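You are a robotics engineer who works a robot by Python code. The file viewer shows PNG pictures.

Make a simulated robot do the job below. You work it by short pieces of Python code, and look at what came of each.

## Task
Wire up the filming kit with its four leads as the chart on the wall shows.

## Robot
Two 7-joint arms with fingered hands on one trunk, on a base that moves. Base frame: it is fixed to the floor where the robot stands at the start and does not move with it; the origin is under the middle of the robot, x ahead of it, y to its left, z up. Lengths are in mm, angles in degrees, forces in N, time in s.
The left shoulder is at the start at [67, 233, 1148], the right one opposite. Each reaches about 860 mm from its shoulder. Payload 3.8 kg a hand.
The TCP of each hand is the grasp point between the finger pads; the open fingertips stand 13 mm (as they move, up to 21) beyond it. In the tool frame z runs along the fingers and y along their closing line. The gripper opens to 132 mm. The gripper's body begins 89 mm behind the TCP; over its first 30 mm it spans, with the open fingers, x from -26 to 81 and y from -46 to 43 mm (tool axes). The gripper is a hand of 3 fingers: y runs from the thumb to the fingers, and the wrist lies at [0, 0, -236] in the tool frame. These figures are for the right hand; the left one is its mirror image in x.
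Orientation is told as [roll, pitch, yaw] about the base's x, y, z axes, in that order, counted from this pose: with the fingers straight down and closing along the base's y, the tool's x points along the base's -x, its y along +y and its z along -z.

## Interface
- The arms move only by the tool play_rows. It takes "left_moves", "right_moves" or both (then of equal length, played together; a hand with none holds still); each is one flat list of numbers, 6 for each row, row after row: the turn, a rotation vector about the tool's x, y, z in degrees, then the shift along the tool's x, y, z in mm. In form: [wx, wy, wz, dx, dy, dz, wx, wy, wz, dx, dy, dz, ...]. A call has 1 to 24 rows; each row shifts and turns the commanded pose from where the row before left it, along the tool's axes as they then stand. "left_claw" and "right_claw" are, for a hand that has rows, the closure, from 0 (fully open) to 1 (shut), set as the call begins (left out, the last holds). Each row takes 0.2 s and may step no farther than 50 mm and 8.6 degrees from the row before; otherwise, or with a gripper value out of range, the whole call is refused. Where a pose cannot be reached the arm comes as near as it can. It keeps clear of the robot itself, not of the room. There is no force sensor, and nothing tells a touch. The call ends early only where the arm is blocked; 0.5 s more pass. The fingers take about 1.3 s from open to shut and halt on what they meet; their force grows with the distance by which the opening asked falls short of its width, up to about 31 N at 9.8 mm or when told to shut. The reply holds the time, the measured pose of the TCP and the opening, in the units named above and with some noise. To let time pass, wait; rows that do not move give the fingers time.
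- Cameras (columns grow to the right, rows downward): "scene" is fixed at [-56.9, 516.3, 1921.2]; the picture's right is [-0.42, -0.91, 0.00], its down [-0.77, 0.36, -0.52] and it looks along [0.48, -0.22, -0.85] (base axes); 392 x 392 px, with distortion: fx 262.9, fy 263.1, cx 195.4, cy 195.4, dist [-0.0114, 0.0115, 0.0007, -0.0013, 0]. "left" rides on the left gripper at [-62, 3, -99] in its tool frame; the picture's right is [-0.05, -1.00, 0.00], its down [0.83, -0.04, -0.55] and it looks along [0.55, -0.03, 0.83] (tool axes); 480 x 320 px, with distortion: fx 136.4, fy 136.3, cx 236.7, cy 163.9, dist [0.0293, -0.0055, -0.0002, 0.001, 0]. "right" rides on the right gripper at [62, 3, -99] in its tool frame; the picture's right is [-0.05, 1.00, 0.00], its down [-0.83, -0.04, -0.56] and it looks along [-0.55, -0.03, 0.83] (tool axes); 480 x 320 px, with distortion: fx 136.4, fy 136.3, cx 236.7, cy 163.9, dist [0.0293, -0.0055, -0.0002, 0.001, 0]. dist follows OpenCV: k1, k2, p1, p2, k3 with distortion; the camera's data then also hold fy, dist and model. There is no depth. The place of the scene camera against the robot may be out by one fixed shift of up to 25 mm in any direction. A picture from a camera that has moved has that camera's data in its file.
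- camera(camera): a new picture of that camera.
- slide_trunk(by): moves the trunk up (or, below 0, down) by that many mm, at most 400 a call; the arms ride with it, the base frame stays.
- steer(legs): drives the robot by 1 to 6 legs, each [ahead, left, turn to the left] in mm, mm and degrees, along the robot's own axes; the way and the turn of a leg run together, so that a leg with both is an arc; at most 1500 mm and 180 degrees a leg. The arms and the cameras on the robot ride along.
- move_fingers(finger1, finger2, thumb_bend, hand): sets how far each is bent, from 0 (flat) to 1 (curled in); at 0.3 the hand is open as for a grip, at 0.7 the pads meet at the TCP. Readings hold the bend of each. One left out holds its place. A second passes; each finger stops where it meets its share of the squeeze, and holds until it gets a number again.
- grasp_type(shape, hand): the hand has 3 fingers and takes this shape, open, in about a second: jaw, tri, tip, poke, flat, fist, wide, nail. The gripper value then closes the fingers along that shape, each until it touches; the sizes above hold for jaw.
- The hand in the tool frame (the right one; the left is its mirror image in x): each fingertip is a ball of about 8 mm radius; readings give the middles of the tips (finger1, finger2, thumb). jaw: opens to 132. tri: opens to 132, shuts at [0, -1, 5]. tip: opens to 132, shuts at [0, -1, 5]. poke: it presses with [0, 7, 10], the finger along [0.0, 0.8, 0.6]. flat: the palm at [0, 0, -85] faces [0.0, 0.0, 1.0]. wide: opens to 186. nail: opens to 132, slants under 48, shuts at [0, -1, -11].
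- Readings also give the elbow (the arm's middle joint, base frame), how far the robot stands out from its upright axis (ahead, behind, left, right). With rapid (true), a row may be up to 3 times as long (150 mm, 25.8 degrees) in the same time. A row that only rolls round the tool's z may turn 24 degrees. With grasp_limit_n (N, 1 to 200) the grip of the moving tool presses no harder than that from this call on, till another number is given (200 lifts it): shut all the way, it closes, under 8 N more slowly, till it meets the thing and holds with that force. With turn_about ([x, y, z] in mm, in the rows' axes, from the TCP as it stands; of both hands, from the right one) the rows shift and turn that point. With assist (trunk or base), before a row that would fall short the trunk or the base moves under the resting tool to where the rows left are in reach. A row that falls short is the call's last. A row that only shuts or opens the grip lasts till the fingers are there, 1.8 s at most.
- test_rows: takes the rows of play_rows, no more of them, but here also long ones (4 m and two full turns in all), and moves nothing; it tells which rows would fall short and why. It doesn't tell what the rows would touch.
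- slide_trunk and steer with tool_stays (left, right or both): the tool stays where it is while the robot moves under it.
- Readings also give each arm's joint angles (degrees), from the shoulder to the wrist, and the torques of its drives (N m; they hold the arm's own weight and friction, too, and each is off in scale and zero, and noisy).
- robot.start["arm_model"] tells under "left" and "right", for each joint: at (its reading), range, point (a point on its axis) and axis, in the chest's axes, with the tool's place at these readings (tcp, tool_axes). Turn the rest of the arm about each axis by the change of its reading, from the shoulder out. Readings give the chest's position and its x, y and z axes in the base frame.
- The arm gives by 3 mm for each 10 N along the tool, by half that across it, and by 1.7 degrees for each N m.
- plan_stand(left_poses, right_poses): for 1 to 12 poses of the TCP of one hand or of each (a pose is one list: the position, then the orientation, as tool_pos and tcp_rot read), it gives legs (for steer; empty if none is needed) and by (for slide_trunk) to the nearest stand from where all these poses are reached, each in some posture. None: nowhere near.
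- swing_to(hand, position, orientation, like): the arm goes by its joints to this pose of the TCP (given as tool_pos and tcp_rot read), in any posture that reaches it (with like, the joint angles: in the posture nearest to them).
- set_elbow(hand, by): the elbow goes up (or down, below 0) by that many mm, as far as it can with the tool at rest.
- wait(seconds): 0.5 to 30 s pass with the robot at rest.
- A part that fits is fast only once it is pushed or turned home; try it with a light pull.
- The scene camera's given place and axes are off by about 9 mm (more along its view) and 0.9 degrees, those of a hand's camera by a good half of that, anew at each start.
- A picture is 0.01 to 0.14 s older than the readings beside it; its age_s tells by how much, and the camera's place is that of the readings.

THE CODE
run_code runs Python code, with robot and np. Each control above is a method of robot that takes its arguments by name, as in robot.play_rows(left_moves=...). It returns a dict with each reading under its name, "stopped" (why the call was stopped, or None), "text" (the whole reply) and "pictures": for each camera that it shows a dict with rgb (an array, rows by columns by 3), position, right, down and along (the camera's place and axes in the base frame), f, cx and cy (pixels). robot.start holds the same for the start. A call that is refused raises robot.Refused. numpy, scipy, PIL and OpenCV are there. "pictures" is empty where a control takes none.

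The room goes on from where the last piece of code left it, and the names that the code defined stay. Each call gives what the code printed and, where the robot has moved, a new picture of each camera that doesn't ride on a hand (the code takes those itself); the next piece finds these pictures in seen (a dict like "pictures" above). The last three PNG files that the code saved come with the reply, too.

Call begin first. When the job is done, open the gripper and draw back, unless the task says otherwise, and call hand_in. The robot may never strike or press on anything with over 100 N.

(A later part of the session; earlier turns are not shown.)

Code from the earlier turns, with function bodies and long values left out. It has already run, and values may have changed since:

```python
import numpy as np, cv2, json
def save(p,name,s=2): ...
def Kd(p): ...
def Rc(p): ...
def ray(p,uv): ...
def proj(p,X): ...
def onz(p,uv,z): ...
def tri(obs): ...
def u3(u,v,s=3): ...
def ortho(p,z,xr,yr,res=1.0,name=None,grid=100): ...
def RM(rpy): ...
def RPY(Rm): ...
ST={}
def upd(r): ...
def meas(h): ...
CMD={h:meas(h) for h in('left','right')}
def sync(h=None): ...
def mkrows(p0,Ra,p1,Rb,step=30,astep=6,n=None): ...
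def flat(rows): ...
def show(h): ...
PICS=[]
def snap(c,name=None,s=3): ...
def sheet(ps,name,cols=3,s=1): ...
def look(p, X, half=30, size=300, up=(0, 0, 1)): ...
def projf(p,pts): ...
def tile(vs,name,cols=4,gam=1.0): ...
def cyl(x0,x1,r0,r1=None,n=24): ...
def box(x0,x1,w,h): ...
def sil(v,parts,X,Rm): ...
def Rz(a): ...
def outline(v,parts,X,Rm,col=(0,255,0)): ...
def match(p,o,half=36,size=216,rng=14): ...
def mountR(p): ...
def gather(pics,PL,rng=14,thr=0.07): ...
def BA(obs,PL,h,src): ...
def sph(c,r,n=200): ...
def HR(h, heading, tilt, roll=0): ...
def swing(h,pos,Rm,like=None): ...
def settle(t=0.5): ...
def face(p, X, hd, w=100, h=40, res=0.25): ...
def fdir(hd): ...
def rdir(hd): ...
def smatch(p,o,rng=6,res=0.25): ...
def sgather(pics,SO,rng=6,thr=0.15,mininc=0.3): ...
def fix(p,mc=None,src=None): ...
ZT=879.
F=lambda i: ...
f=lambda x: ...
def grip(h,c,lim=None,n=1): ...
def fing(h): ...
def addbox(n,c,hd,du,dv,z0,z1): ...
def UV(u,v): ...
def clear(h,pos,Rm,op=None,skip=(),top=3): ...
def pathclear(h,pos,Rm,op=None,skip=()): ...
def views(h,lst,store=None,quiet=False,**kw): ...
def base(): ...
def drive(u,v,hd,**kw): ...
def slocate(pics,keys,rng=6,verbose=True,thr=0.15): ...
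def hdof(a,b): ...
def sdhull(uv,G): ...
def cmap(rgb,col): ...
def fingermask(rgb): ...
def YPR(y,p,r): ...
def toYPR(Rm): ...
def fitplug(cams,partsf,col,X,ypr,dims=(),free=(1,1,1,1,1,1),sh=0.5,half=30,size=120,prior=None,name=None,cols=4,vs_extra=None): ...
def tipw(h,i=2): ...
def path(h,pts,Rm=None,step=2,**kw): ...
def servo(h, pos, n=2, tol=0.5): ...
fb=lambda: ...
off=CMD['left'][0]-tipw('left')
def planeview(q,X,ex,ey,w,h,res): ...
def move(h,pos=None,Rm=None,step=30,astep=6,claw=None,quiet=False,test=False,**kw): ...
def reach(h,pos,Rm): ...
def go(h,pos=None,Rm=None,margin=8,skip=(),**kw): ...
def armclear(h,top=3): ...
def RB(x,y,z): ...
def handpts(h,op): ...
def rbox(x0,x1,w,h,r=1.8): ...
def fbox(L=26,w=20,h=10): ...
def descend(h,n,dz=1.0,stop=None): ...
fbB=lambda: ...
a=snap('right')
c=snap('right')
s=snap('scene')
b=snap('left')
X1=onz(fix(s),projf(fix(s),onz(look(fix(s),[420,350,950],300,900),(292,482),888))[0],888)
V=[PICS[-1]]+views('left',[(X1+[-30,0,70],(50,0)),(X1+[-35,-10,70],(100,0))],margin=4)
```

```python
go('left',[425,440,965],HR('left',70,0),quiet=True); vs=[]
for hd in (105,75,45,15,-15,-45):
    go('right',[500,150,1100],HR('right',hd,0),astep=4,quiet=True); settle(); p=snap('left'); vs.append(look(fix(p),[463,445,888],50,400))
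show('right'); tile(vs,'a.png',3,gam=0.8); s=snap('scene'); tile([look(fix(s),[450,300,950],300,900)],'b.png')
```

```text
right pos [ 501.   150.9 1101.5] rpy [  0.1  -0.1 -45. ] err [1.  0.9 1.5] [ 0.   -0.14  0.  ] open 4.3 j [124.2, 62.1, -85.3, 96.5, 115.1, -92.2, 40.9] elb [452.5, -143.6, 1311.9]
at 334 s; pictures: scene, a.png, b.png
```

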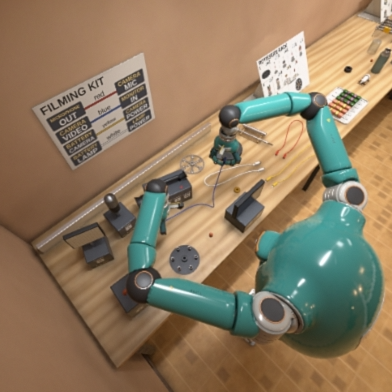

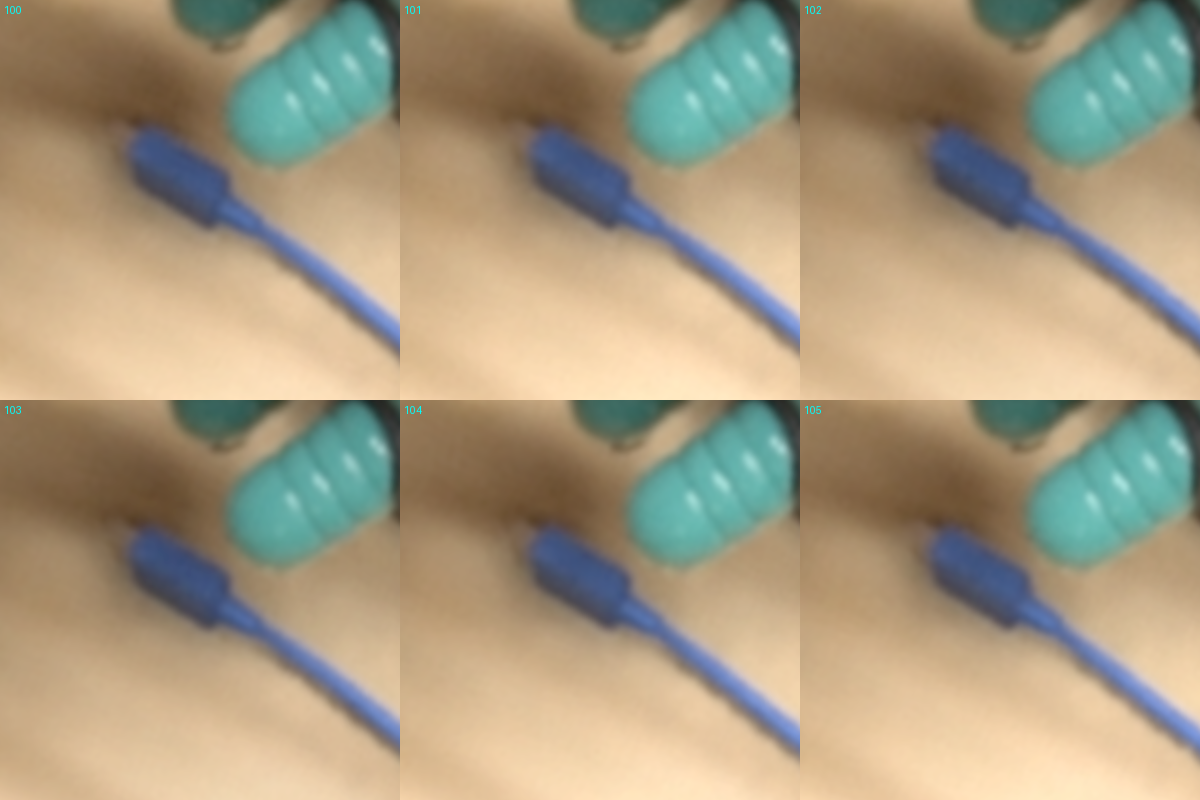

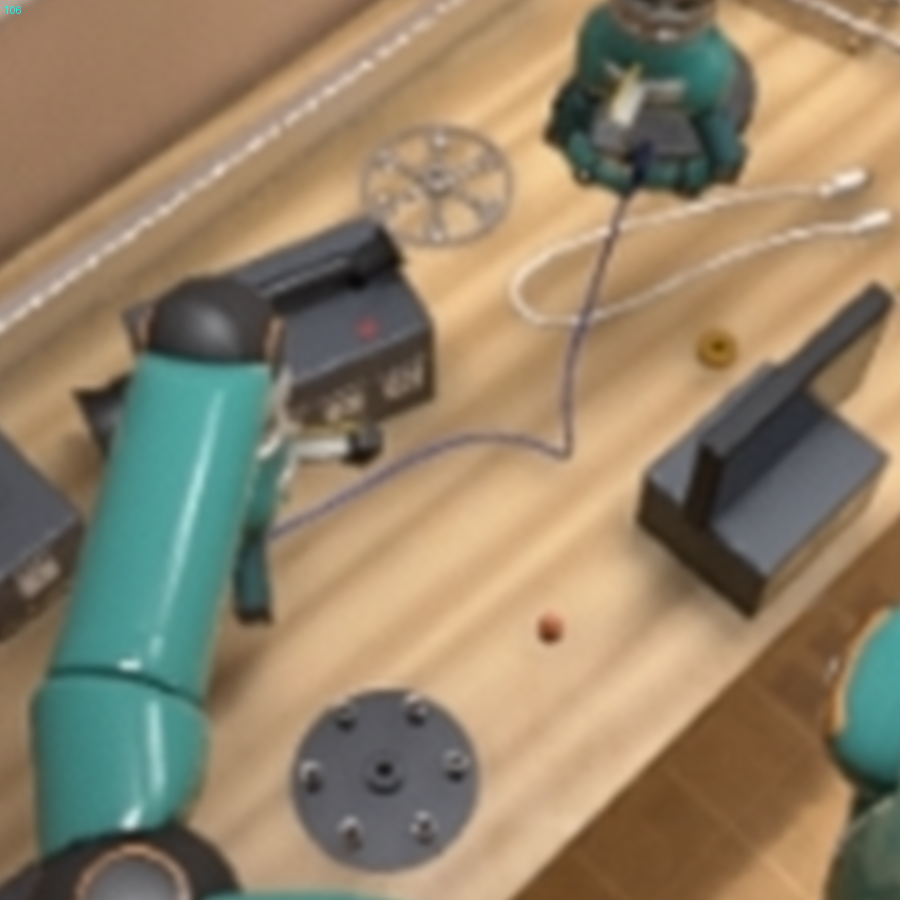

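```python
for hd in (15,75,150): go('right',[500,150,1100],HR('right',hd,0),astep=5,quiet=True)
settle(); p=snap('left'); X,ypr,_,_=fitplug([fix(p)],fbB,'blue',[463,451,889],[103,0,90],free=(1,1,0,1,0,0)); print(X,ypr)
B1=np.r_[X[:2],ZT]; n=fdir(ypr[0]-90); Rt=HR('left',ypr[0]-90,0,-8)
go('left',[450,410,965],Rt,quiet=True); grip('left',0.35); fing('left')
th=Rt@np.array(ST['left_fingertips'][2]); print(th,[Rt@np.array(t) for t in ST['left_fingertips']])
go('left',B1+19*n+[0,0,45]-th,Rt,quiet=True); go('left',B1+18*n+[0,0,16]-th,Rt,step=8,margin=3,quiet=True); settle()
off=CMD['left'][0]-tipw('left'); vs=[]
for s_,z_ in((12,16),(6,19),(0,20),(-6,21),(-12,21)):
    path('left',[B1+s_*n+[0,0,z_]+off],step=1.5); vs.append(look(fix(snap('left')),B1+[-10,0,8],45,360))
path('left',[B1-12*n+[0,0,50]+off],step=4); settle(1); b=snap('left'); vs.append(look(fix(b),B1+[-10,0,8],45,360))
tile(vs,'a.png',3,gam=0.7); save(b,'b.png',2)
```

```text
[463.26 451.77 889.  ] [102.28   0.    90.  ]
left nail open 85.2 bend [0.44, 0.44, 0.44] tips [[-12.2, 51.0, 5.1], [11.9, 51.8, 4.8], [1.0, -52.1, 3.6]]
[ -9.89  50.14 -10.82] [array([ -1.03, -52.64,   2.05]), array([ 22.68, -48.25,   2.46]), array([ -9.89,  50.14, -10.82])]
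Traceback (most recent call last):
  File "code56", line 6, in <module>
    go('left',B1+19*n+[0,0,45]-th,Rt,quiet=True); go('left',B1+18*n+[0,0,16]-th,Rt,step=8,margin=3,quiet=True); settle()
    ~~^^^^^^^^^^^^^^^^^^^^^^^^^^^^^^^^^^^^^^^^^^
  File "code36", line 29, in go
    if c[0][0]<margin: raise RuntimeError('too near: %s'%c)
                       ^^^^^^^^^^^^^^^^^^^^^^^^^^^^^^^^^^^^
RuntimeError: too near: [(-1.4, 'cam'), (27.9, 'camhandle'), (35.8, 'bench')]
at 347 s; pictures: scene
```

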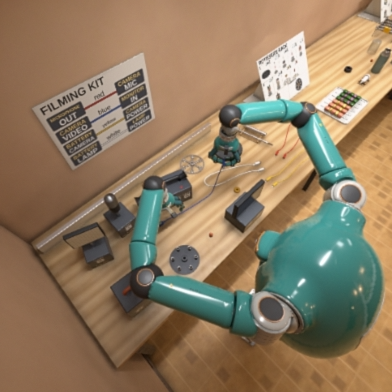

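```python
Rt=HR('left',-5,0,-8); th=Rt@np.array(ST['left_fingertips'][2])
go('left',B1+19*n+[0,0,45]-th,Rt,quiet=True); go('left',B1+18*n+[0,0,16]-th,Rt,step=8,margin=3,quiet=True); settle()
off=CMD['left'][0]-tipw('left'); vs=[]
for s_,z_ in((12,16),(6,19),(0,20),(-6,21),(-12,21)):
    path('left',[B1+s_*n+[0,0,z_]+off],step=1.5); vs.append(look(fix(snap('left')),B1+[-10,0,8],45,360))
path('left',[B1-12*n+[0,0,50]+off],step=4); settle(1); b=snap('left'); vs.append(look(fix(b),B1+[-10,0,8],45,360))
tile(vs,'a.png',3,gam=0.7); save(b,'b.png',2)
```

```text
at 359 s; pictures: scene, a.png, b.png
```

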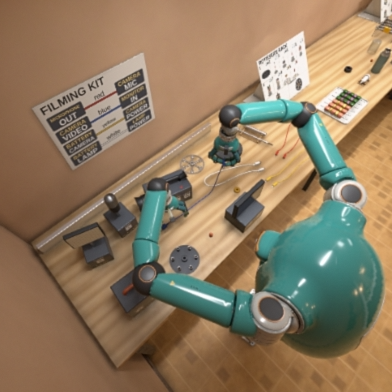

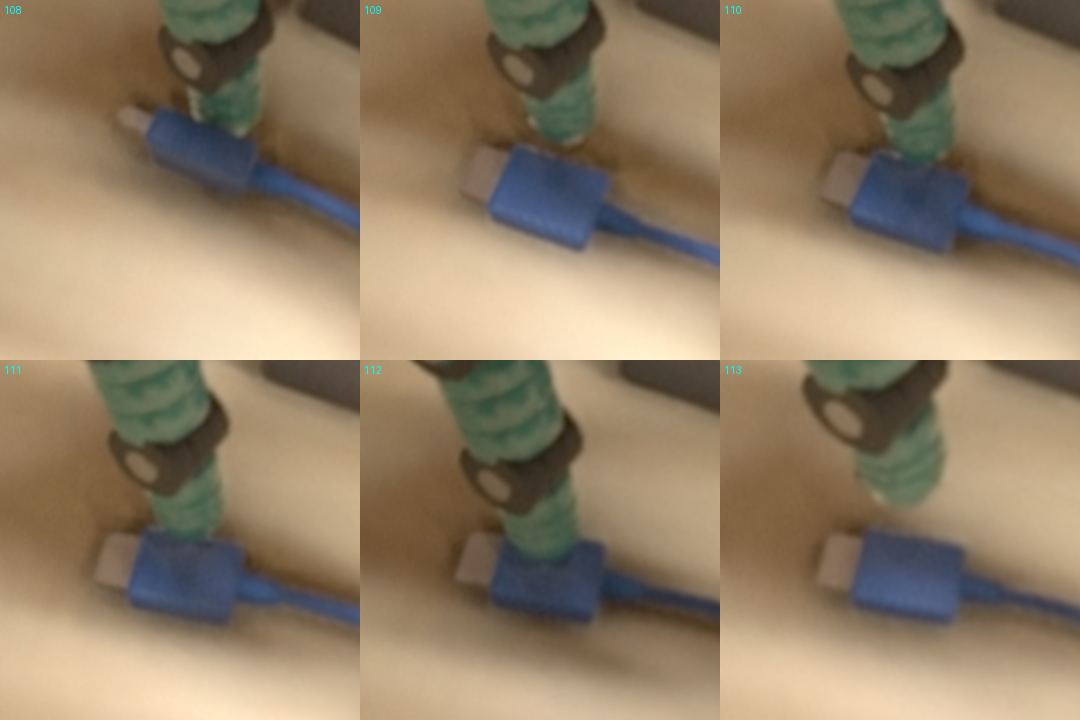

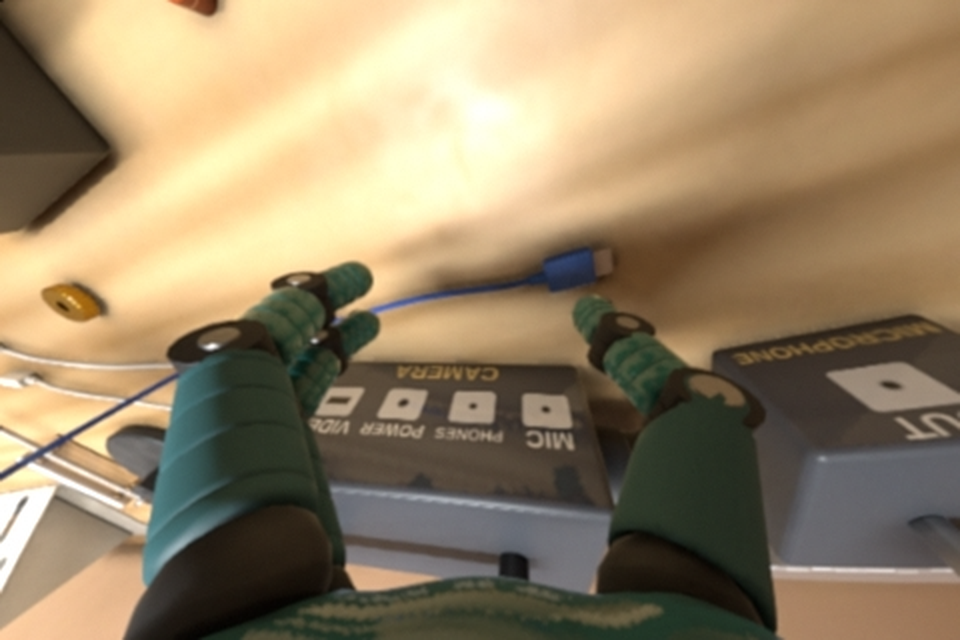

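```python
X,ypr,_,_=fitplug([fix(b)],fbB,'blue',[448,449,884],[103,0,0],free=(1,1,0,1,0,0)); print(X,ypr)
B1=np.r_[X[:2],ZT]-3*fdir(ypr[0]); n=fdir(ypr[0]-90)
path('left',[B1+23*n+[0,0,40]+off],step=8); path('left',[B1+23*n+[0,0,12.5]+off],step=5); print(tipw('left'))
path('left',[B1-7*n+[0,0,12.5]+off],step=2); path('left',[B1-2*n+[0,0,13]+off,B1-2*n+[0,0,60]+off],step=5); b=snap('left')
X,ypr,_,_=fitplug([fix(b)],fbB,'blue',np.r_[(B1-25*n)[:2],884],[103,0,0],free=(1,1,0,1,0,0),name='a.png'); print(X,ypr); save(b,'b.png',2)
```

```text
[456.68 450.83 884.  ] [107.67   0.     0.  ]
[480.9  455.52 892.09]
[435.17 439.1  884.  ] [111.26   0.     0.  ]
at 368 s; pictures: scene, a.png, b.png
```

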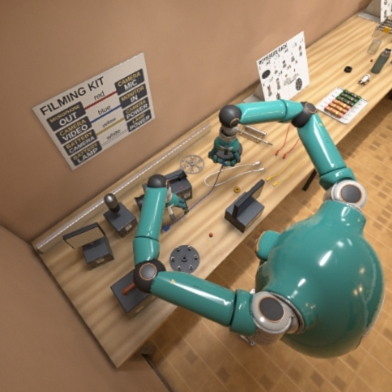

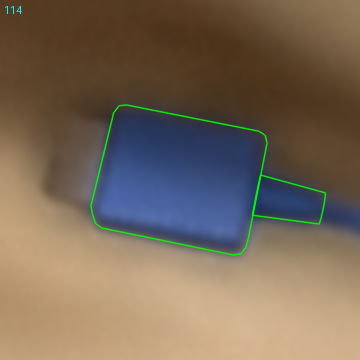

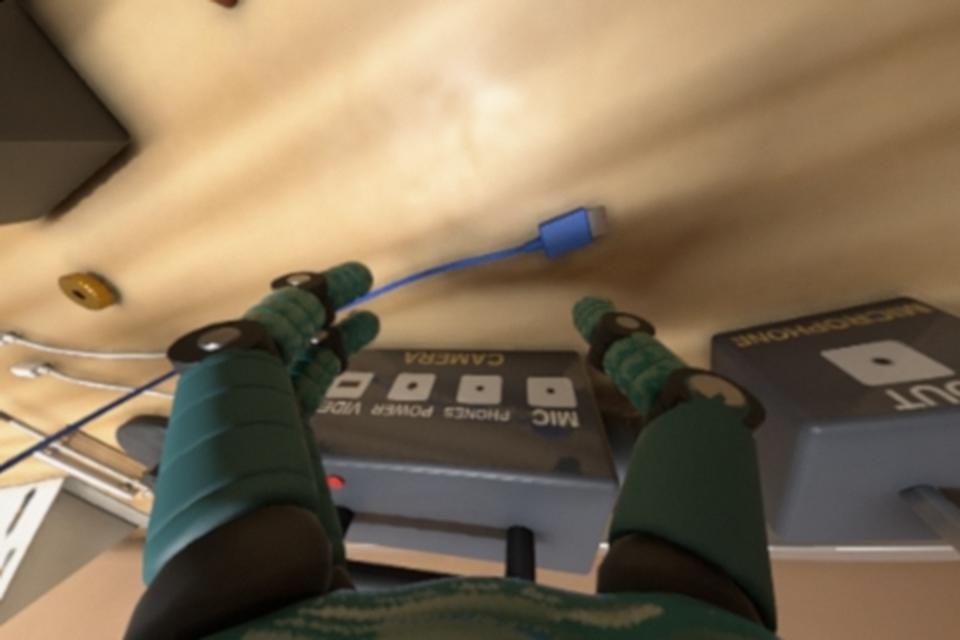

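```python
def hover(h,col,partsf,X,hd,back=7.5,zs=(45,18),name='a.png',roll=0,margin=3,gam=0.7):
    X=np.array(X,float); vs=[]
    for z in zs:
        G=np.r_[(X-back*fdir(hd))[:2],ZT+z]
        go(h,G,HR(h,hd,0),step=10,margin=margin,quiet=True); servo(h,G); settle(); p=snap(h)
        X,ypr,_,_=fitplug([fix(p)],partsf,col,X,[hd,0,roll],free=(1,1,0,1,0,0)); hd=ypr[0]
        print('z',z,'plug',X,hd,'in tool',p['tR'].T@(X-p['tp']))
        vs.append(outline(look(fix(p),X,40,560),partsf(),X,YPR(*ypr)))
    tile(vs,name,len(vs),gam=gam); return X,hd
go('left',[430,420,990],HR('left',30,0),quiet=True); grip('left',0.76); fing('left')
go('left',[432,430,990],HR('left',111,0),quiet=True)
X,hd=hover('left','blue',fbB,[435.2,439.1,884],111.3); show('left'); print(armclear('left'),clear('left',*meas('left')))
```

```text
left nail open 33.3 bend [0.66, 0.66, 0.47] tips [[-11.5, 23.0, -10.5], [12.2, 23.3, -11.7], [-1.0, -26.5, -11.5]]
z 45 plug [436.54 434.74 884.  ] 111.96095223188983 in tool [ 3.11 -0.32 40.2 ]
z 18 plug [434.9 437.6 884. ] 111.52522924621753 in tool [10.2  -0.15 12.88]
left pos [438.8 428.2 896.9] rpy [  0.   -0.1 -68.3] err [ 1.76 -0.54 -2.  ] [-0.09 -0.04 -0.26] open 32.7 j [98.2, 49.6, -81.5, 86.0, 93.7, -80.8, 53.2] elb [172.6, 558.1, 1180.8]
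[(94, 'bathandle'), (99, 'michead'), (105, 'camhandle')] [(11.6, 'cam'), (20.9, 'bench'), (21.4, 'lens')]
at 380 s; pictures: scene, a.png
```

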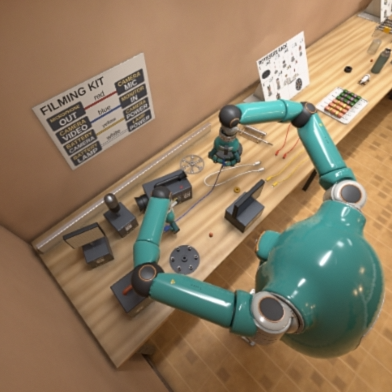

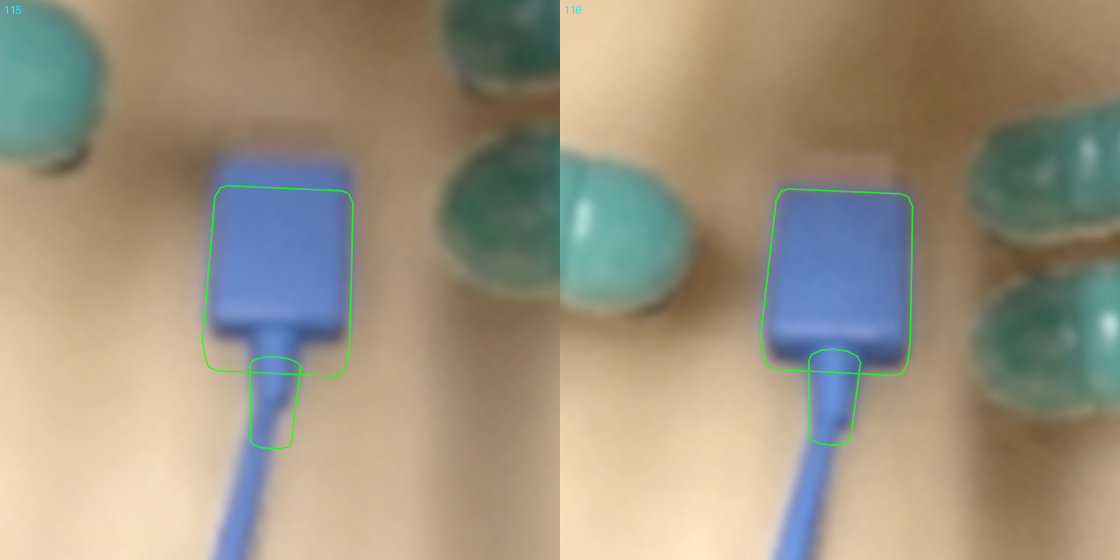

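```python
def fitplug(cams,partsf,col,X,ypr,dims=(),free=(1,1,1,1,1,1),sh=0.5,half=30,size=120,prior=None,name=None,cols=4,vs_extra=None,gam=0.7):
    V=[look(q,X,half,size) for q in cams]; res=2*half/size
    G=np.stack(np.meshgrid(np.arange(size),np.arange(size)),-1).reshape(-1,2).astype(float)
    C=[cmap(v['rgb'],col).ravel() for v in V]
    OK=[~cv2.dilate(fingermask(v['rgb']).astype(np.uint8),np.ones((5,5),np.uint8)).astype(bool).ravel() for v in V]
    x0=np.r_[X,ypr,dims,np.zeros(2*len(V))].astype(float); nd=len(dims)
    fr=np.r_[np.array(free,bool),np.ones(nd,bool),np.full(2*len(V),len(V)>1 and sh>0)]
    def sd(x,i,Gs):
        Rm=YPR(*x[3:6]); s=x[6+nd+2*i:8+nd+2*i]/res
        return np.min([sdhull(projf(V[i],x[:3]+q@Rm.T)+s,Gs) for q in partsf(*x[6:6+nd])],0)*res
    x=x0.copy()
    for band,sig in((7,1.5),(4,0.9),(2.6,0.7),(2.6,0.7)):
        sel=[OK[i]&(abs(sd(x,i,G))<band) for i in range(len(V))]
        def f(y):
            z=x.copy(); z[fr]+=y
            r=[(1/(1+np.exp(np.clip(sd(z,i,G[sel[i]])/sig*1.7,-30,30)))-C[i][sel[i]])*res for i in range(len(V))]
            r.append(z[6+nd:]/max(sh,1e-3)*0.5)
            if prior is not None: r.append((z[:6]-x0[:6])/np.array(prior)*0.5)
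            return np.concatenate(r)
        y=np.zeros(fr.sum()); lam=1e-2; r=f(y)
        for it in range(8):
            J=np.stack([(f(y+0.05*e)-r)/0.05 for e in np.eye(len(y))],1)
            for t in range(6):
                H=J.T@J; d=-np.linalg.solve(H+lam*np.diag(np.diag(H))+1e-6*np.eye(len(y)),J.T@r); r2=f(y+d)
                if r2@r2<r@r: y=y+d; r=r2; lam/=3; break
                lam*=5
            if abs(d).max()<0.02: break
        x[fr]+=y
    if name:
        out=[]
        for i,q in enumerate(cams):
            v=look(q,x[:3],half,480); v['cx']+=x[6+nd+2*i]*480/(2*half); v['cy']+=x[7+nd+2*i]*480/(2*half)
            out.append(outline(v,partsf(*x[6:6+nd])+(vs_extra or []),x[:3],YPR(*x[3:6])))
        tile(out,name,cols,gam=gam)
    return x[:3],x[3:6],x[6:6+nd],x[6+nd:].reshape(-1,2)
for i in(114,115,116): print(fitplug([F(i)],fbB,'blue',[435,438,884],[111,0,0],free=(1,1,0,1,0,0))[:2])
print(fitplug([F(i) for i in(114,115,116)],fbox,'blue',[435,438,884],[111,0,0],dims=(26,20,10),free=(1,1,0,1,0,0),name='a.png'))
```

```text
(array([435.19, 439.07, 884.  ]), array([111.27,   0.  ,   0.  ]))
(array([434.6 , 439.04, 884.  ]), array([111.96,   0.  ,   0.  ]))
(array([434.66, 438.16, 884.  ]), array([111.42,   0.  ,   0.  ]))
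(array([434.9, 439.1, 884. ]), array([111.35,   0.  ,   0.  ]), array([28.64, 20.54,  5.65]), array([[ 0.39, -0.23],
       [-0.27, -0.28],
       [-0.63,  0.22]]))
at 380 s; pictures: a.png
```

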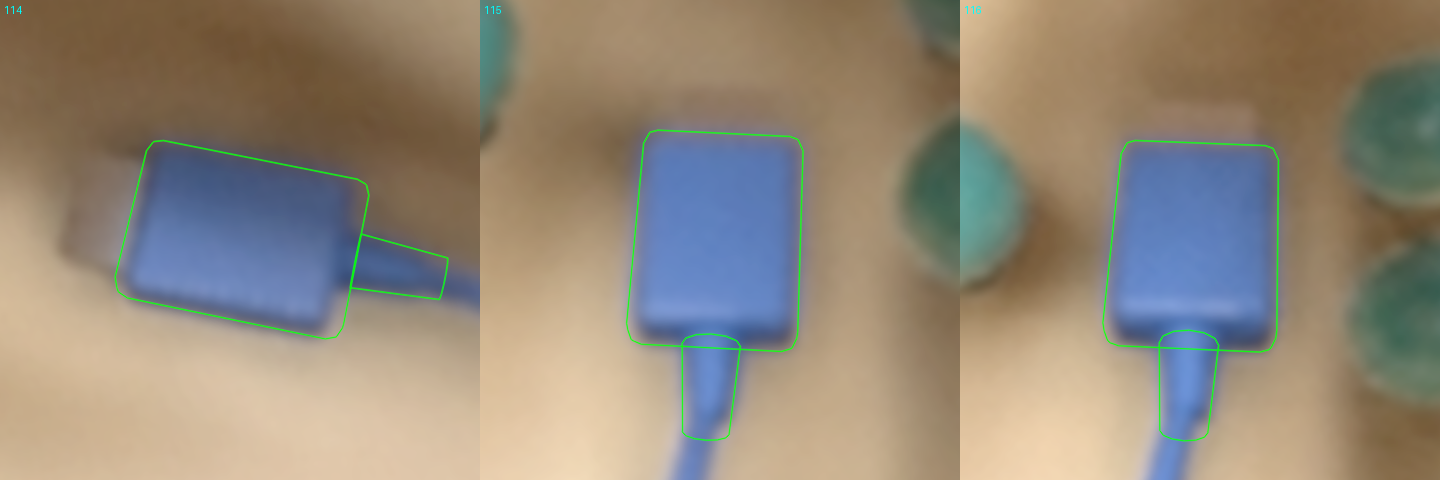

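```python
def touchdown(h,z_exp=877.5,maxd=3.5):
    # go down till the reading stalls
    move(h,CMD[h][0]+[0,0,z_exp+4-meas(h)[0][2]],step=3,quiet=True); e0=meas(h)[0][2]-CMD[h][0][2]; log=[]
    for i in range(9):
        move(h,CMD[h][0]-[0,0,1],quiet=True); z=meas(h)[0][2]; log.append((round(CMD[h][0][2],1),z,ST[h+'_joint torques'][:2]))
        if len(log)>=3 and abs(log[-3][1]-z)<0.8 and z<z_exp+2.5: break
    print(log)
def pick(h,X,hd,back=7.5,lim=6,z_exp=877.5,name='a.png',dy=0):
    G=np.r_[(np.array(X)-back*fdir(hd)+dy*rdir(hd))[:2],meas(h)[0][2]]
    move(h,CMD[h][0]+(G-meas(h)[0]),HR(h,hd,0),quiet=True); servo(h,G,n=1)
    touchdown(h,z_exp); move(h,CMD[h][0]+[0,0,1],quiet=True); a=snap(h)
    grip(h,1,lim=lim); fing(h); b=snap(h)
    move(h,CMD[h][0]+[0,0,25],step=6,quiet=True); fing(h); c=snap(h)
    tile([look(fix(p),p['tp']+[0,0,8],42,500) for p in (a,b,c)],name,3,gam=0.7); return c
c=pick('left',[434.8,438.8,884],111.4)
```

```text
[(np.float64(881.0), np.float64(880.3), [16.97, 3.76]), (np.float64(880.0), np.float64(880.2), [17.18, 3.59]), (np.float64(879.0), np.float64(877.8), [17.25, 4.06]), (np.float64(878.0), np.float64(877.8), [17.32, 4.12]), (np.float64(877.0), np.float64(877.5), [16.52, 3.84])]
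left nail open 20.0 bend [0.71, 0.71, 0.54] tips [[-12.4, 15.7, -11.5], [10.9, 15.1, -10.9], [-0.4, -18.2, -11.8]]
left nail open 9.7 bend [0.75, 0.71, 0.55] tips [[-11.4, 7.6, -12.0], [11.6, 14.1, -9.5], [0.4, -15.9, -12.1]]
at 387 s; pictures: scene, a.png
```

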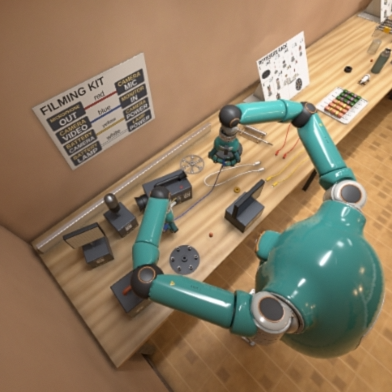

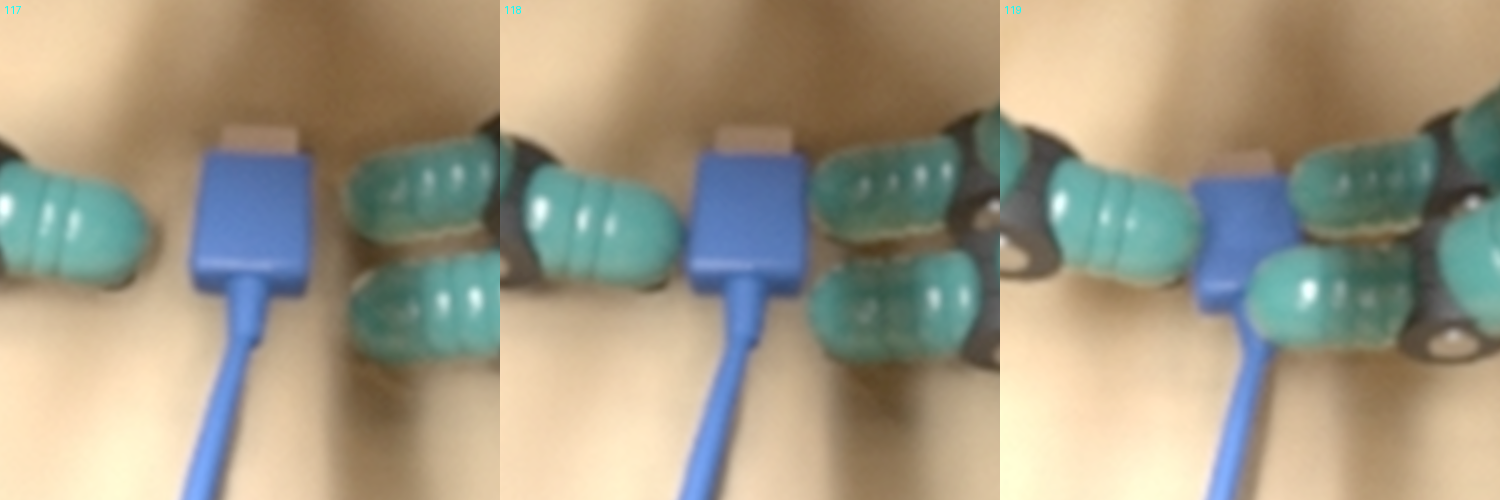

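```python
settle(1); fing('left'); a=snap('left'); grip('left',0.76); settle(1); fing('left'); b=snap('left')
X,ypr,_,_=fitplug([fix(b)],fbB,'blue',[435,438,884],[111,0,0],free=(1,1,0,1,0,0)); print(X,ypr)
tile([look(fix(p),p['tp']+[0,0,0],42,500) for p in (a,b)],'a.png',3,gam=0.7)
```

```text
left nail open 9.6 bend [0.75, 0.71, 0.55] tips [[-11.4, 7.6, -12.0], [11.6, 14.1, -9.5], [0.4, -15.9, -12.1]]
left nail open 29.8 bend [0.65, 0.65, 0.48] tips [[-11.9, 23.6, -11.2], [11.9, 24.4, -10.8], [-0.5, -24.9, -12.0]]
[435.2  434.83 884.  ] [121.01   0.     0.  ]
at 391 s; pictures: scene, a.png
```

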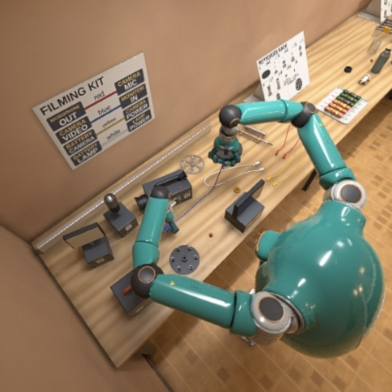

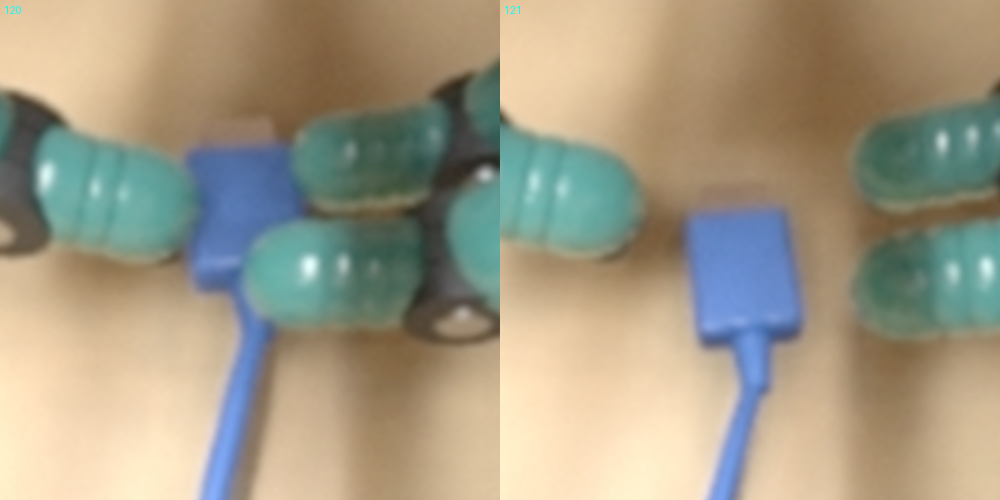

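```python
def pick(h,X,hd,back=7.5,lim=6,lim2=12,z_exp=877.5,name='a.png',dy=0):
    G=np.r_[(np.array(X)-back*fdir(hd)+dy*rdir(hd))[:2],meas(h)[0][2]]
    move(h,CMD[h][0]+(G-meas(h)[0]),HR(h,hd,0),quiet=True); servo(h,G,n=1)
    touchdown(h,z_exp); move(h,CMD[h][0]+[0,0,0.6],quiet=True); a=snap(h)
    grip(h,1,lim=lim); fing(h); settle(1.5); fing(h); settle(1); fing(h); b=snap(h)
    grip(h,1,lim=lim2); settle(1); fing(h); b2=snap(h)
    move(h,CMD[h][0]+[0,0,16],step=4,quiet=True); settle(); fing(h); c=snap(h)
    tile([look(fix(p),p['tp']+[0,0,8],42,400) for p in (a,b,b2,c)],name,4,gam=0.7); return c
X,hd=hover('left','blue',fbB,X,ypr[0],zs=(25,16),name='b.png')
c=pick('left',X,hd)
```

```text
z 25 plug [434.45 434.73 884.  ] 120.9020529762041 in tool [ 7.2  -1.05 20.79]
z 16 plug [434.77 434.9  884.  ] 120.68470284120977 in tool [ 7.44 -0.38 11.7 ]
[(np.float64(881.1), np.float64(881.0), [16.88, 3.72]), (np.float64(880.1), np.float64(879.5), [17.33, 3.71]), (np.float64(879.1), np.float64(878.6), [17.37, 3.6]), (np.float64(878.1), np.float64(877.0), [17.72, 4.44]), (np.float64(877.1), np.float64(876.8), [16.37, 3.33]), (np.float64(876.1), np.float64(876.5), [14.78, 3.32])]
left nail open 21.9 bend [0.7, 0.7, 0.54] tips [[-12.2, 17.0, -11.4], [11.6, 16.8, -11.5], [0.5, -19.3, -12.5]]
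left nail open 13.1 bend [0.73, 0.71, 0.55] tips [[-12.2, 11.9, -11.4], [11.6, 15.1, -10.6], [0.5, -17.2, -11.7]]
left nail open 13.1 bend [0.73, 0.71, 0.55] tips [[-12.2, 11.9, -11.4], [11.6, 15.1, -10.6], [0.5, -17.2, -11.7]]
left nail open 12.6 bend [0.73, 0.71, 0.55] tips [[-11.6, 11.3, -13.0], [11.6, 15.1, -10.6], [0.5, -17.2, -11.7]]
left nail open 12.1 bend [0.73, 0.71, 0.55] tips [[-11.6, 11.3, -13.0], [11.6, 15.1, -10.6], [-0.2, -15.8, -12.2]]
at 406 s; pictures: scene, b.png, a.png
```

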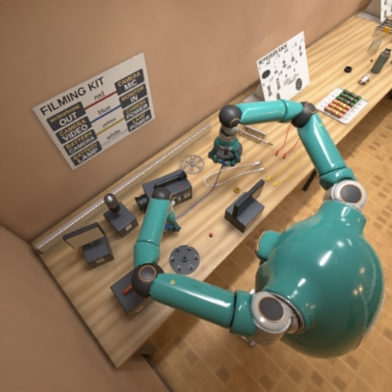

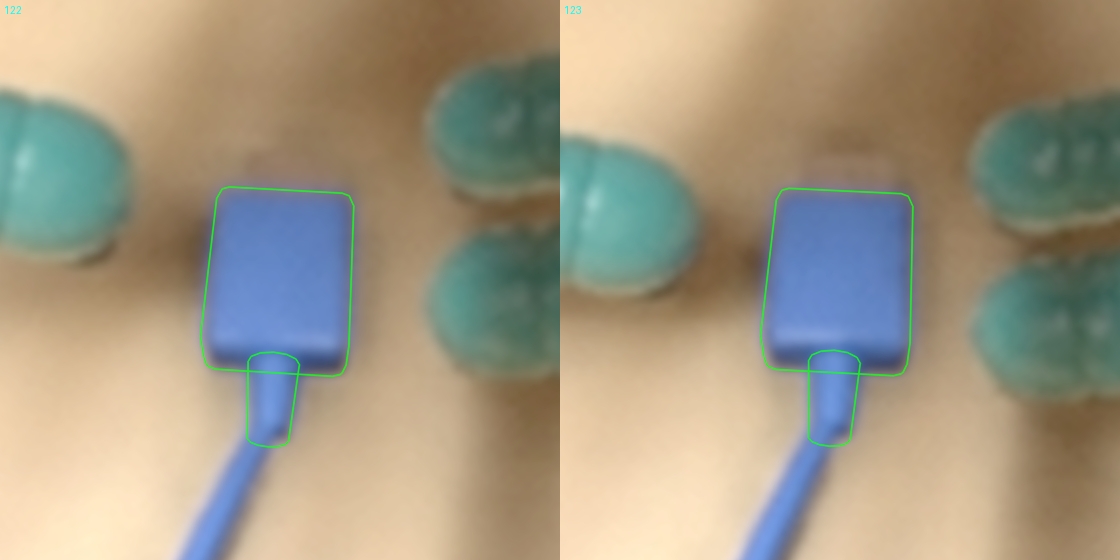

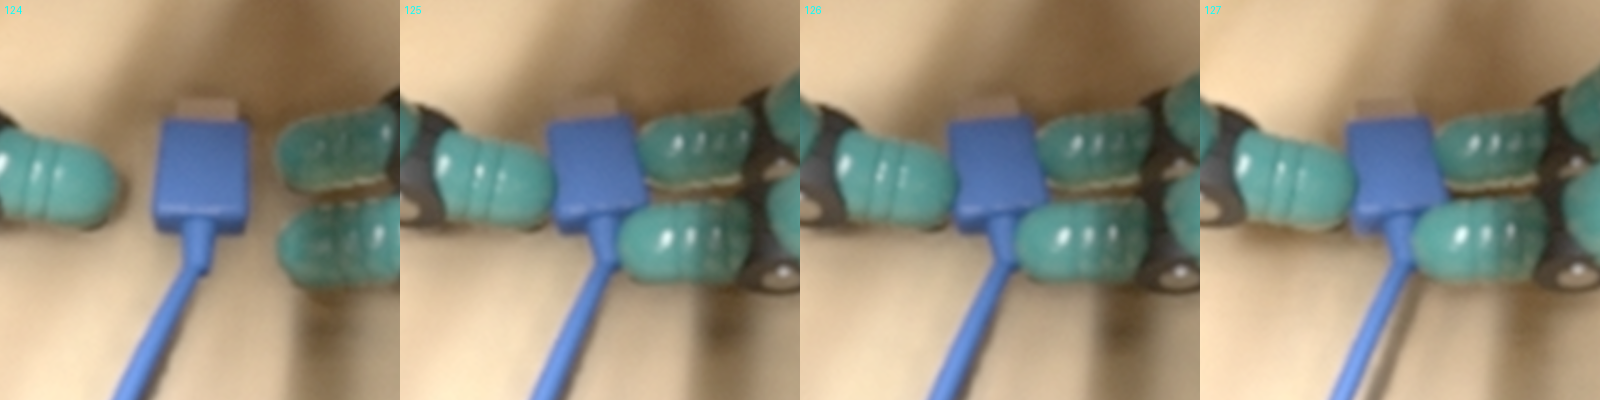

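```python
go('left',[430,470,1000],HR('left',105,0),step=15,quiet=True)
go('right',[480,190,1100],HR('right',60,0),step=15,astep=5,quiet=True)
go('left',[400,560,1140],HR('left',100,0),step=15)
go('right',[465,190,1080],HR('right',-65,0),step=15,astep=5); settle(); print(armclear('right'),armclear('left'))
s=snap('scene'); a=snap('left'); b=snap('right'); fing('left'); fing('right')
sheet([a,b],'a.png',2,1.6); tile([look(fix(s),[430,350,950],300,900)],'b.png')
```

```text
left pos [ 400.7  559.6 1138.9] rpy [  0.3  -0.1 -79.9] err [ 0.7 -0.4 -1.1] [-0.05 -0.31  0.1 ] open 12.1 j [114.6, 62.8, -73.4, 69.1, 103.8, -106.5, 18.7] elb [113.8, 572.9, 1284.3]
right pos [ 466.2  189.9 1079.2] rpy [ -0.2   0.  -64.9] err [ 1.2 -0.1 -0.8] [-0.08  0.18  0.1 ] open 4.3 j [125.9, 55.5, -89.0, 97.8, 116.3, -86.7, 66.9] elb [452.1, -109.1, 1322.2]
[(165, 'screen'), (256, 'mon'), (262, 'camhandle')] [(144, 'wallL'), (221, 'bathandle'), (227, 'michead')]
left nail open 12.1 bend [0.73, 0.71, 0.55] tips [[-11.6, 11.3, -13.0], [12.2, 14.8, -10.6], [-0.2, -15.8, -12.2]]
right nail open 4.3 bend [0.75, 0.73, 0.58] tips [[11.7, 7.4, -10.3], [-12.9, 10.5, -10.9], [0.4, -13.4, -12.0]]
at 422 s; pictures: scene, a.png, b.png
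```

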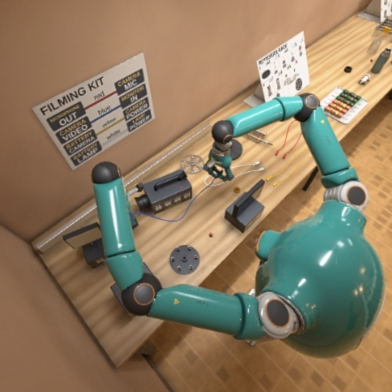

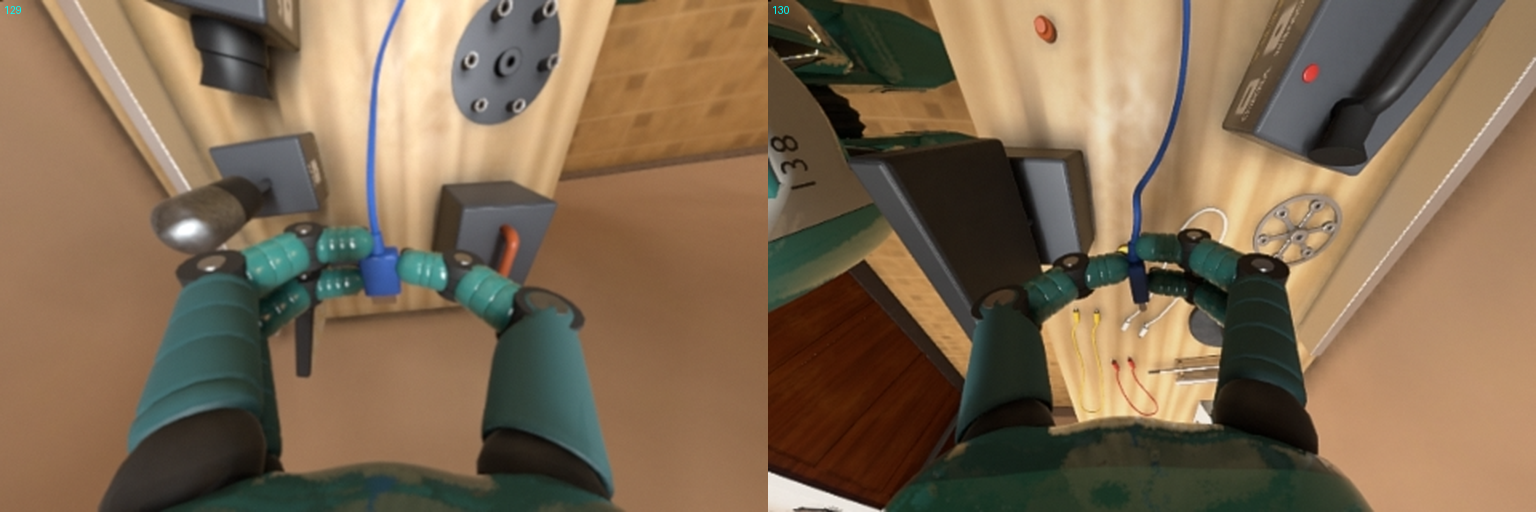

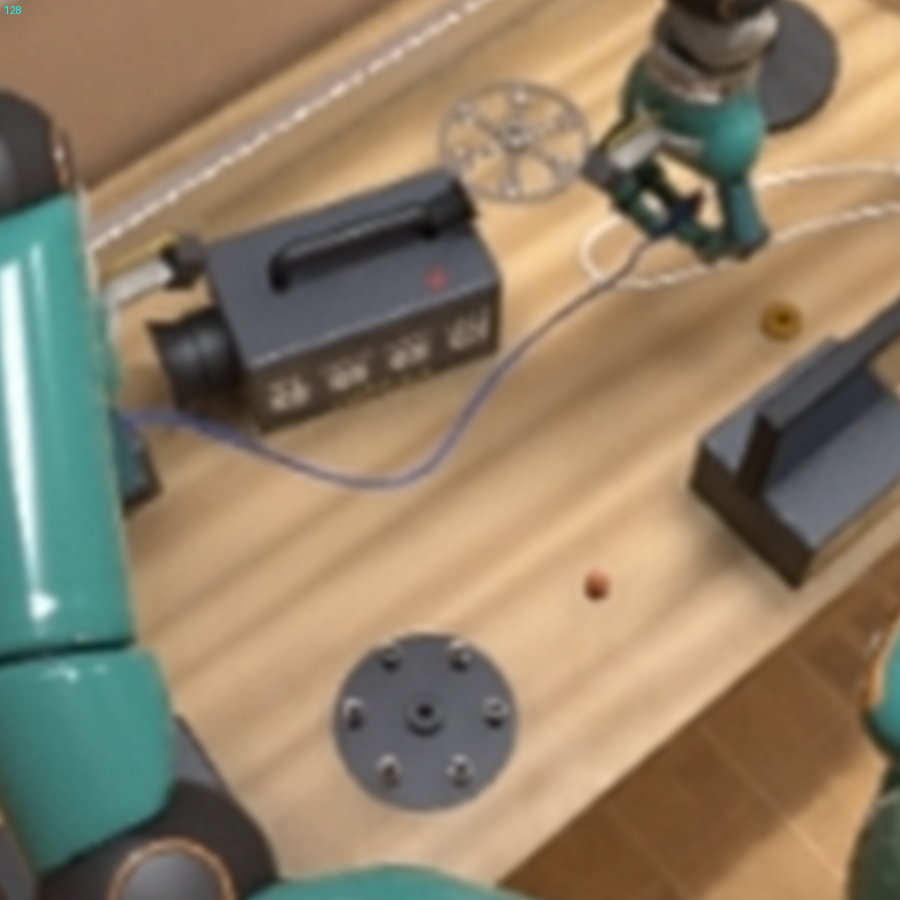

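```python
go('right',[465,195,960],HR('right',-70,0),step=12,quiet=True); print(armclear('right'))
go('right',[465,195,900],step=8,quiet=True); print(armclear('right'))
go('right',[465,195,882.5],step=4,margin=2); print(armclear('right'))
grip('right',0.72); settle(1); fing('right'); a=snap('right')
go('right',[465,195,915],step=5,margin=2,quiet=True); settle(); b=snap('right'); s=snap('scene')
tile([look(fix(p),[467,188,888],50,500) for p in (a,b)],'a.png',2,gam=0.7); tile([look(fix(s),[430,350,950],300,900)],'b.png')
```

```text
[(111, 'screen'), (155, 'camhandle'), (187, 'cam')]
[(73, 'screen'), (109, 'camhandle'), (134, 'cam')]
right pos [465.9 193.9 882.3] rpy [  0.    0.1 -70.1] err [ 0.9 -1.1 -0.2] [ 0.09  0.03 -0.1 ] open 4.4 j [110.1, 48.5, -99.9, 102.0, 98.8, -66.2, 78.4] elb [477.1, -80.7, 1230.1]
[(63, 'screen'), (99, 'camhandle'), (121, 'cam')]
right nail open 35.7 bend [0.63, 0.63, 0.45] tips [[12.1, 26.1, -11.0], [-11.9, 27.9, -11.2], [-0.3, -27.9, -12.3]]
at 432 s; pictures: scene, a.png, b.png
```

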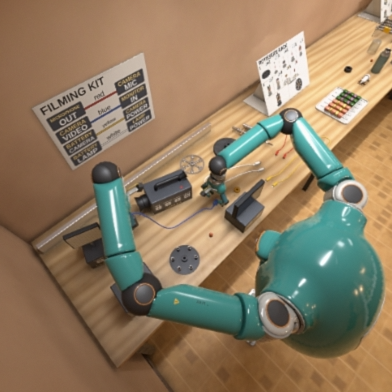

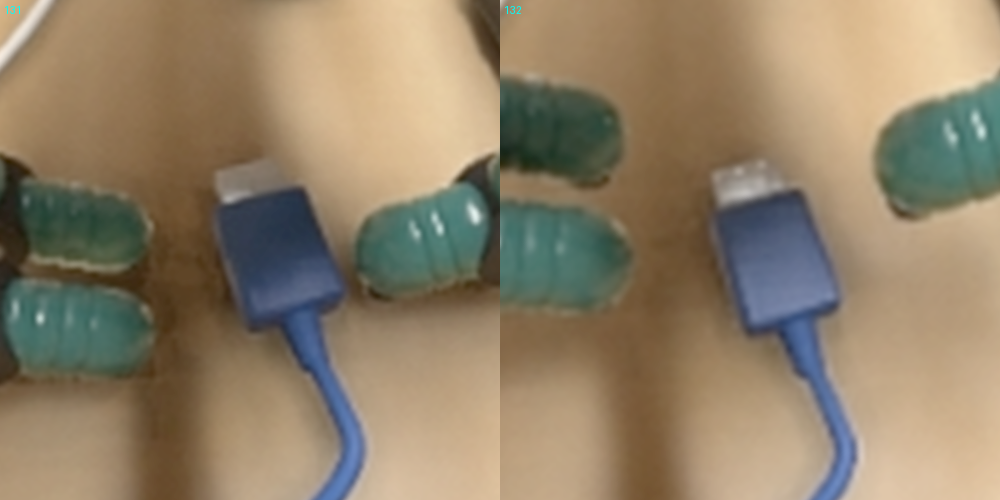

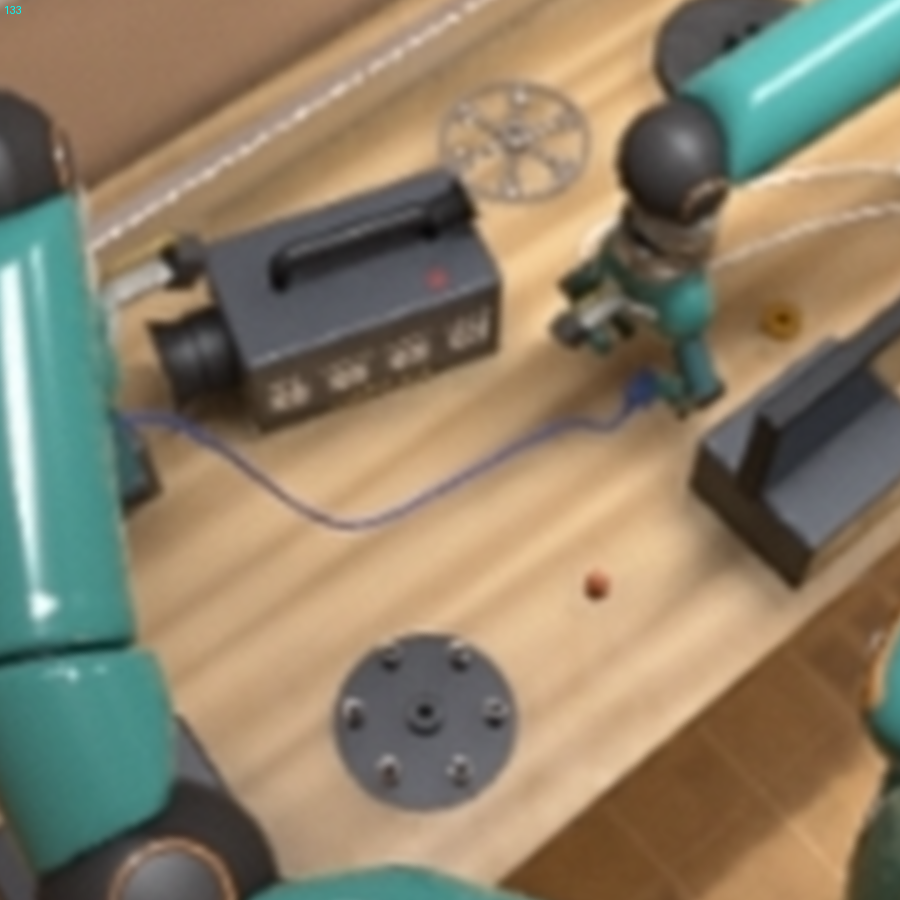

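```python
fbB=lambda: fbox(26,19.5,9)
X,ypr,_,_=fitplug([fix(a),fix(b)],fbB,'blue',[464,186,883.5],[-58,0,0],free=(1,1,1,1,1,1),prior=(9,9,3,20,10,30),name='b.png'); print(X,ypr)
grip('right',0.75)
X,hd=hover('right','blue',fbB,[X[0],X[1],883.5],ypr[0],zs=(28,16))
```

```text
[461.47 188.1  886.04] [-59.63  -8.5   -7.01]
z 28 plug [461.84 187.63 883.5 ] -59.5176128443642 in tool [-8.76 -0.07 21.68]
z 16 plug [462.16 186.51 883.5 ] -59.70985170026294 in tool [-8.32 -0.26 12.89]
at 438 s; pictures: scene, b.png, a.png
```

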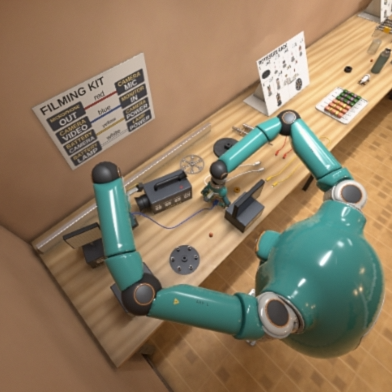

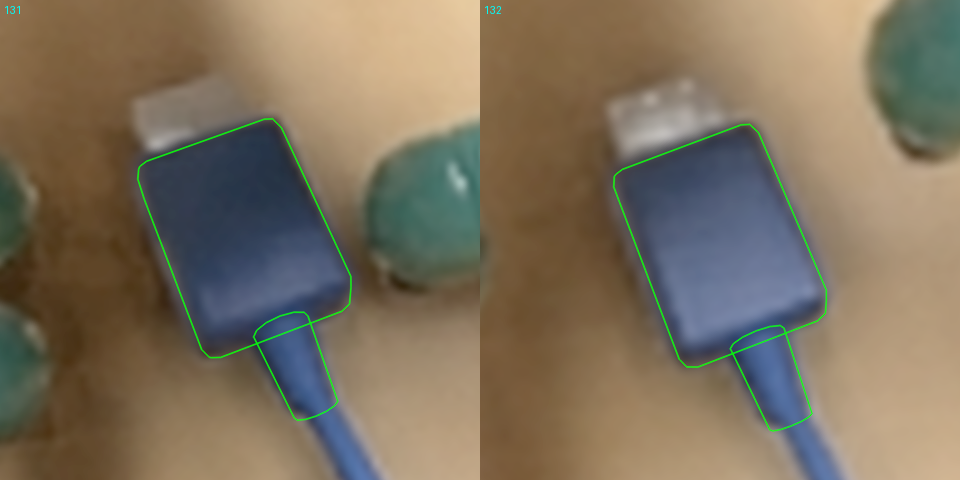

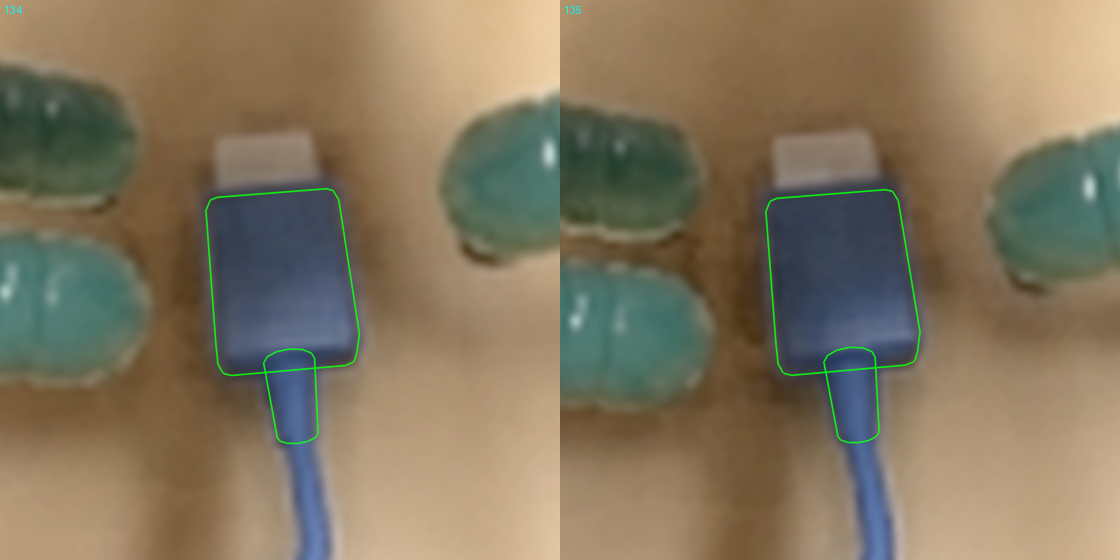

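```python
go('right',[458,194,935],step=8,quiet=True)
V=views('right',[([475,190,925],(-20,0)),([480,185,920],(25,0))],quiet=True,margin=5)
X,ypr,_,_=fitplug([fix(p) for p in V]+[F(135)],fbB,'blue',[462,187,885],[-59.6,-8,0],name='a.png',cols=3); print(X,ypr)
```

```text
[461.24 188.48 887.96] [-58.69  -9.5   -8.26]
at 444 s; pictures: scene, a.png
```

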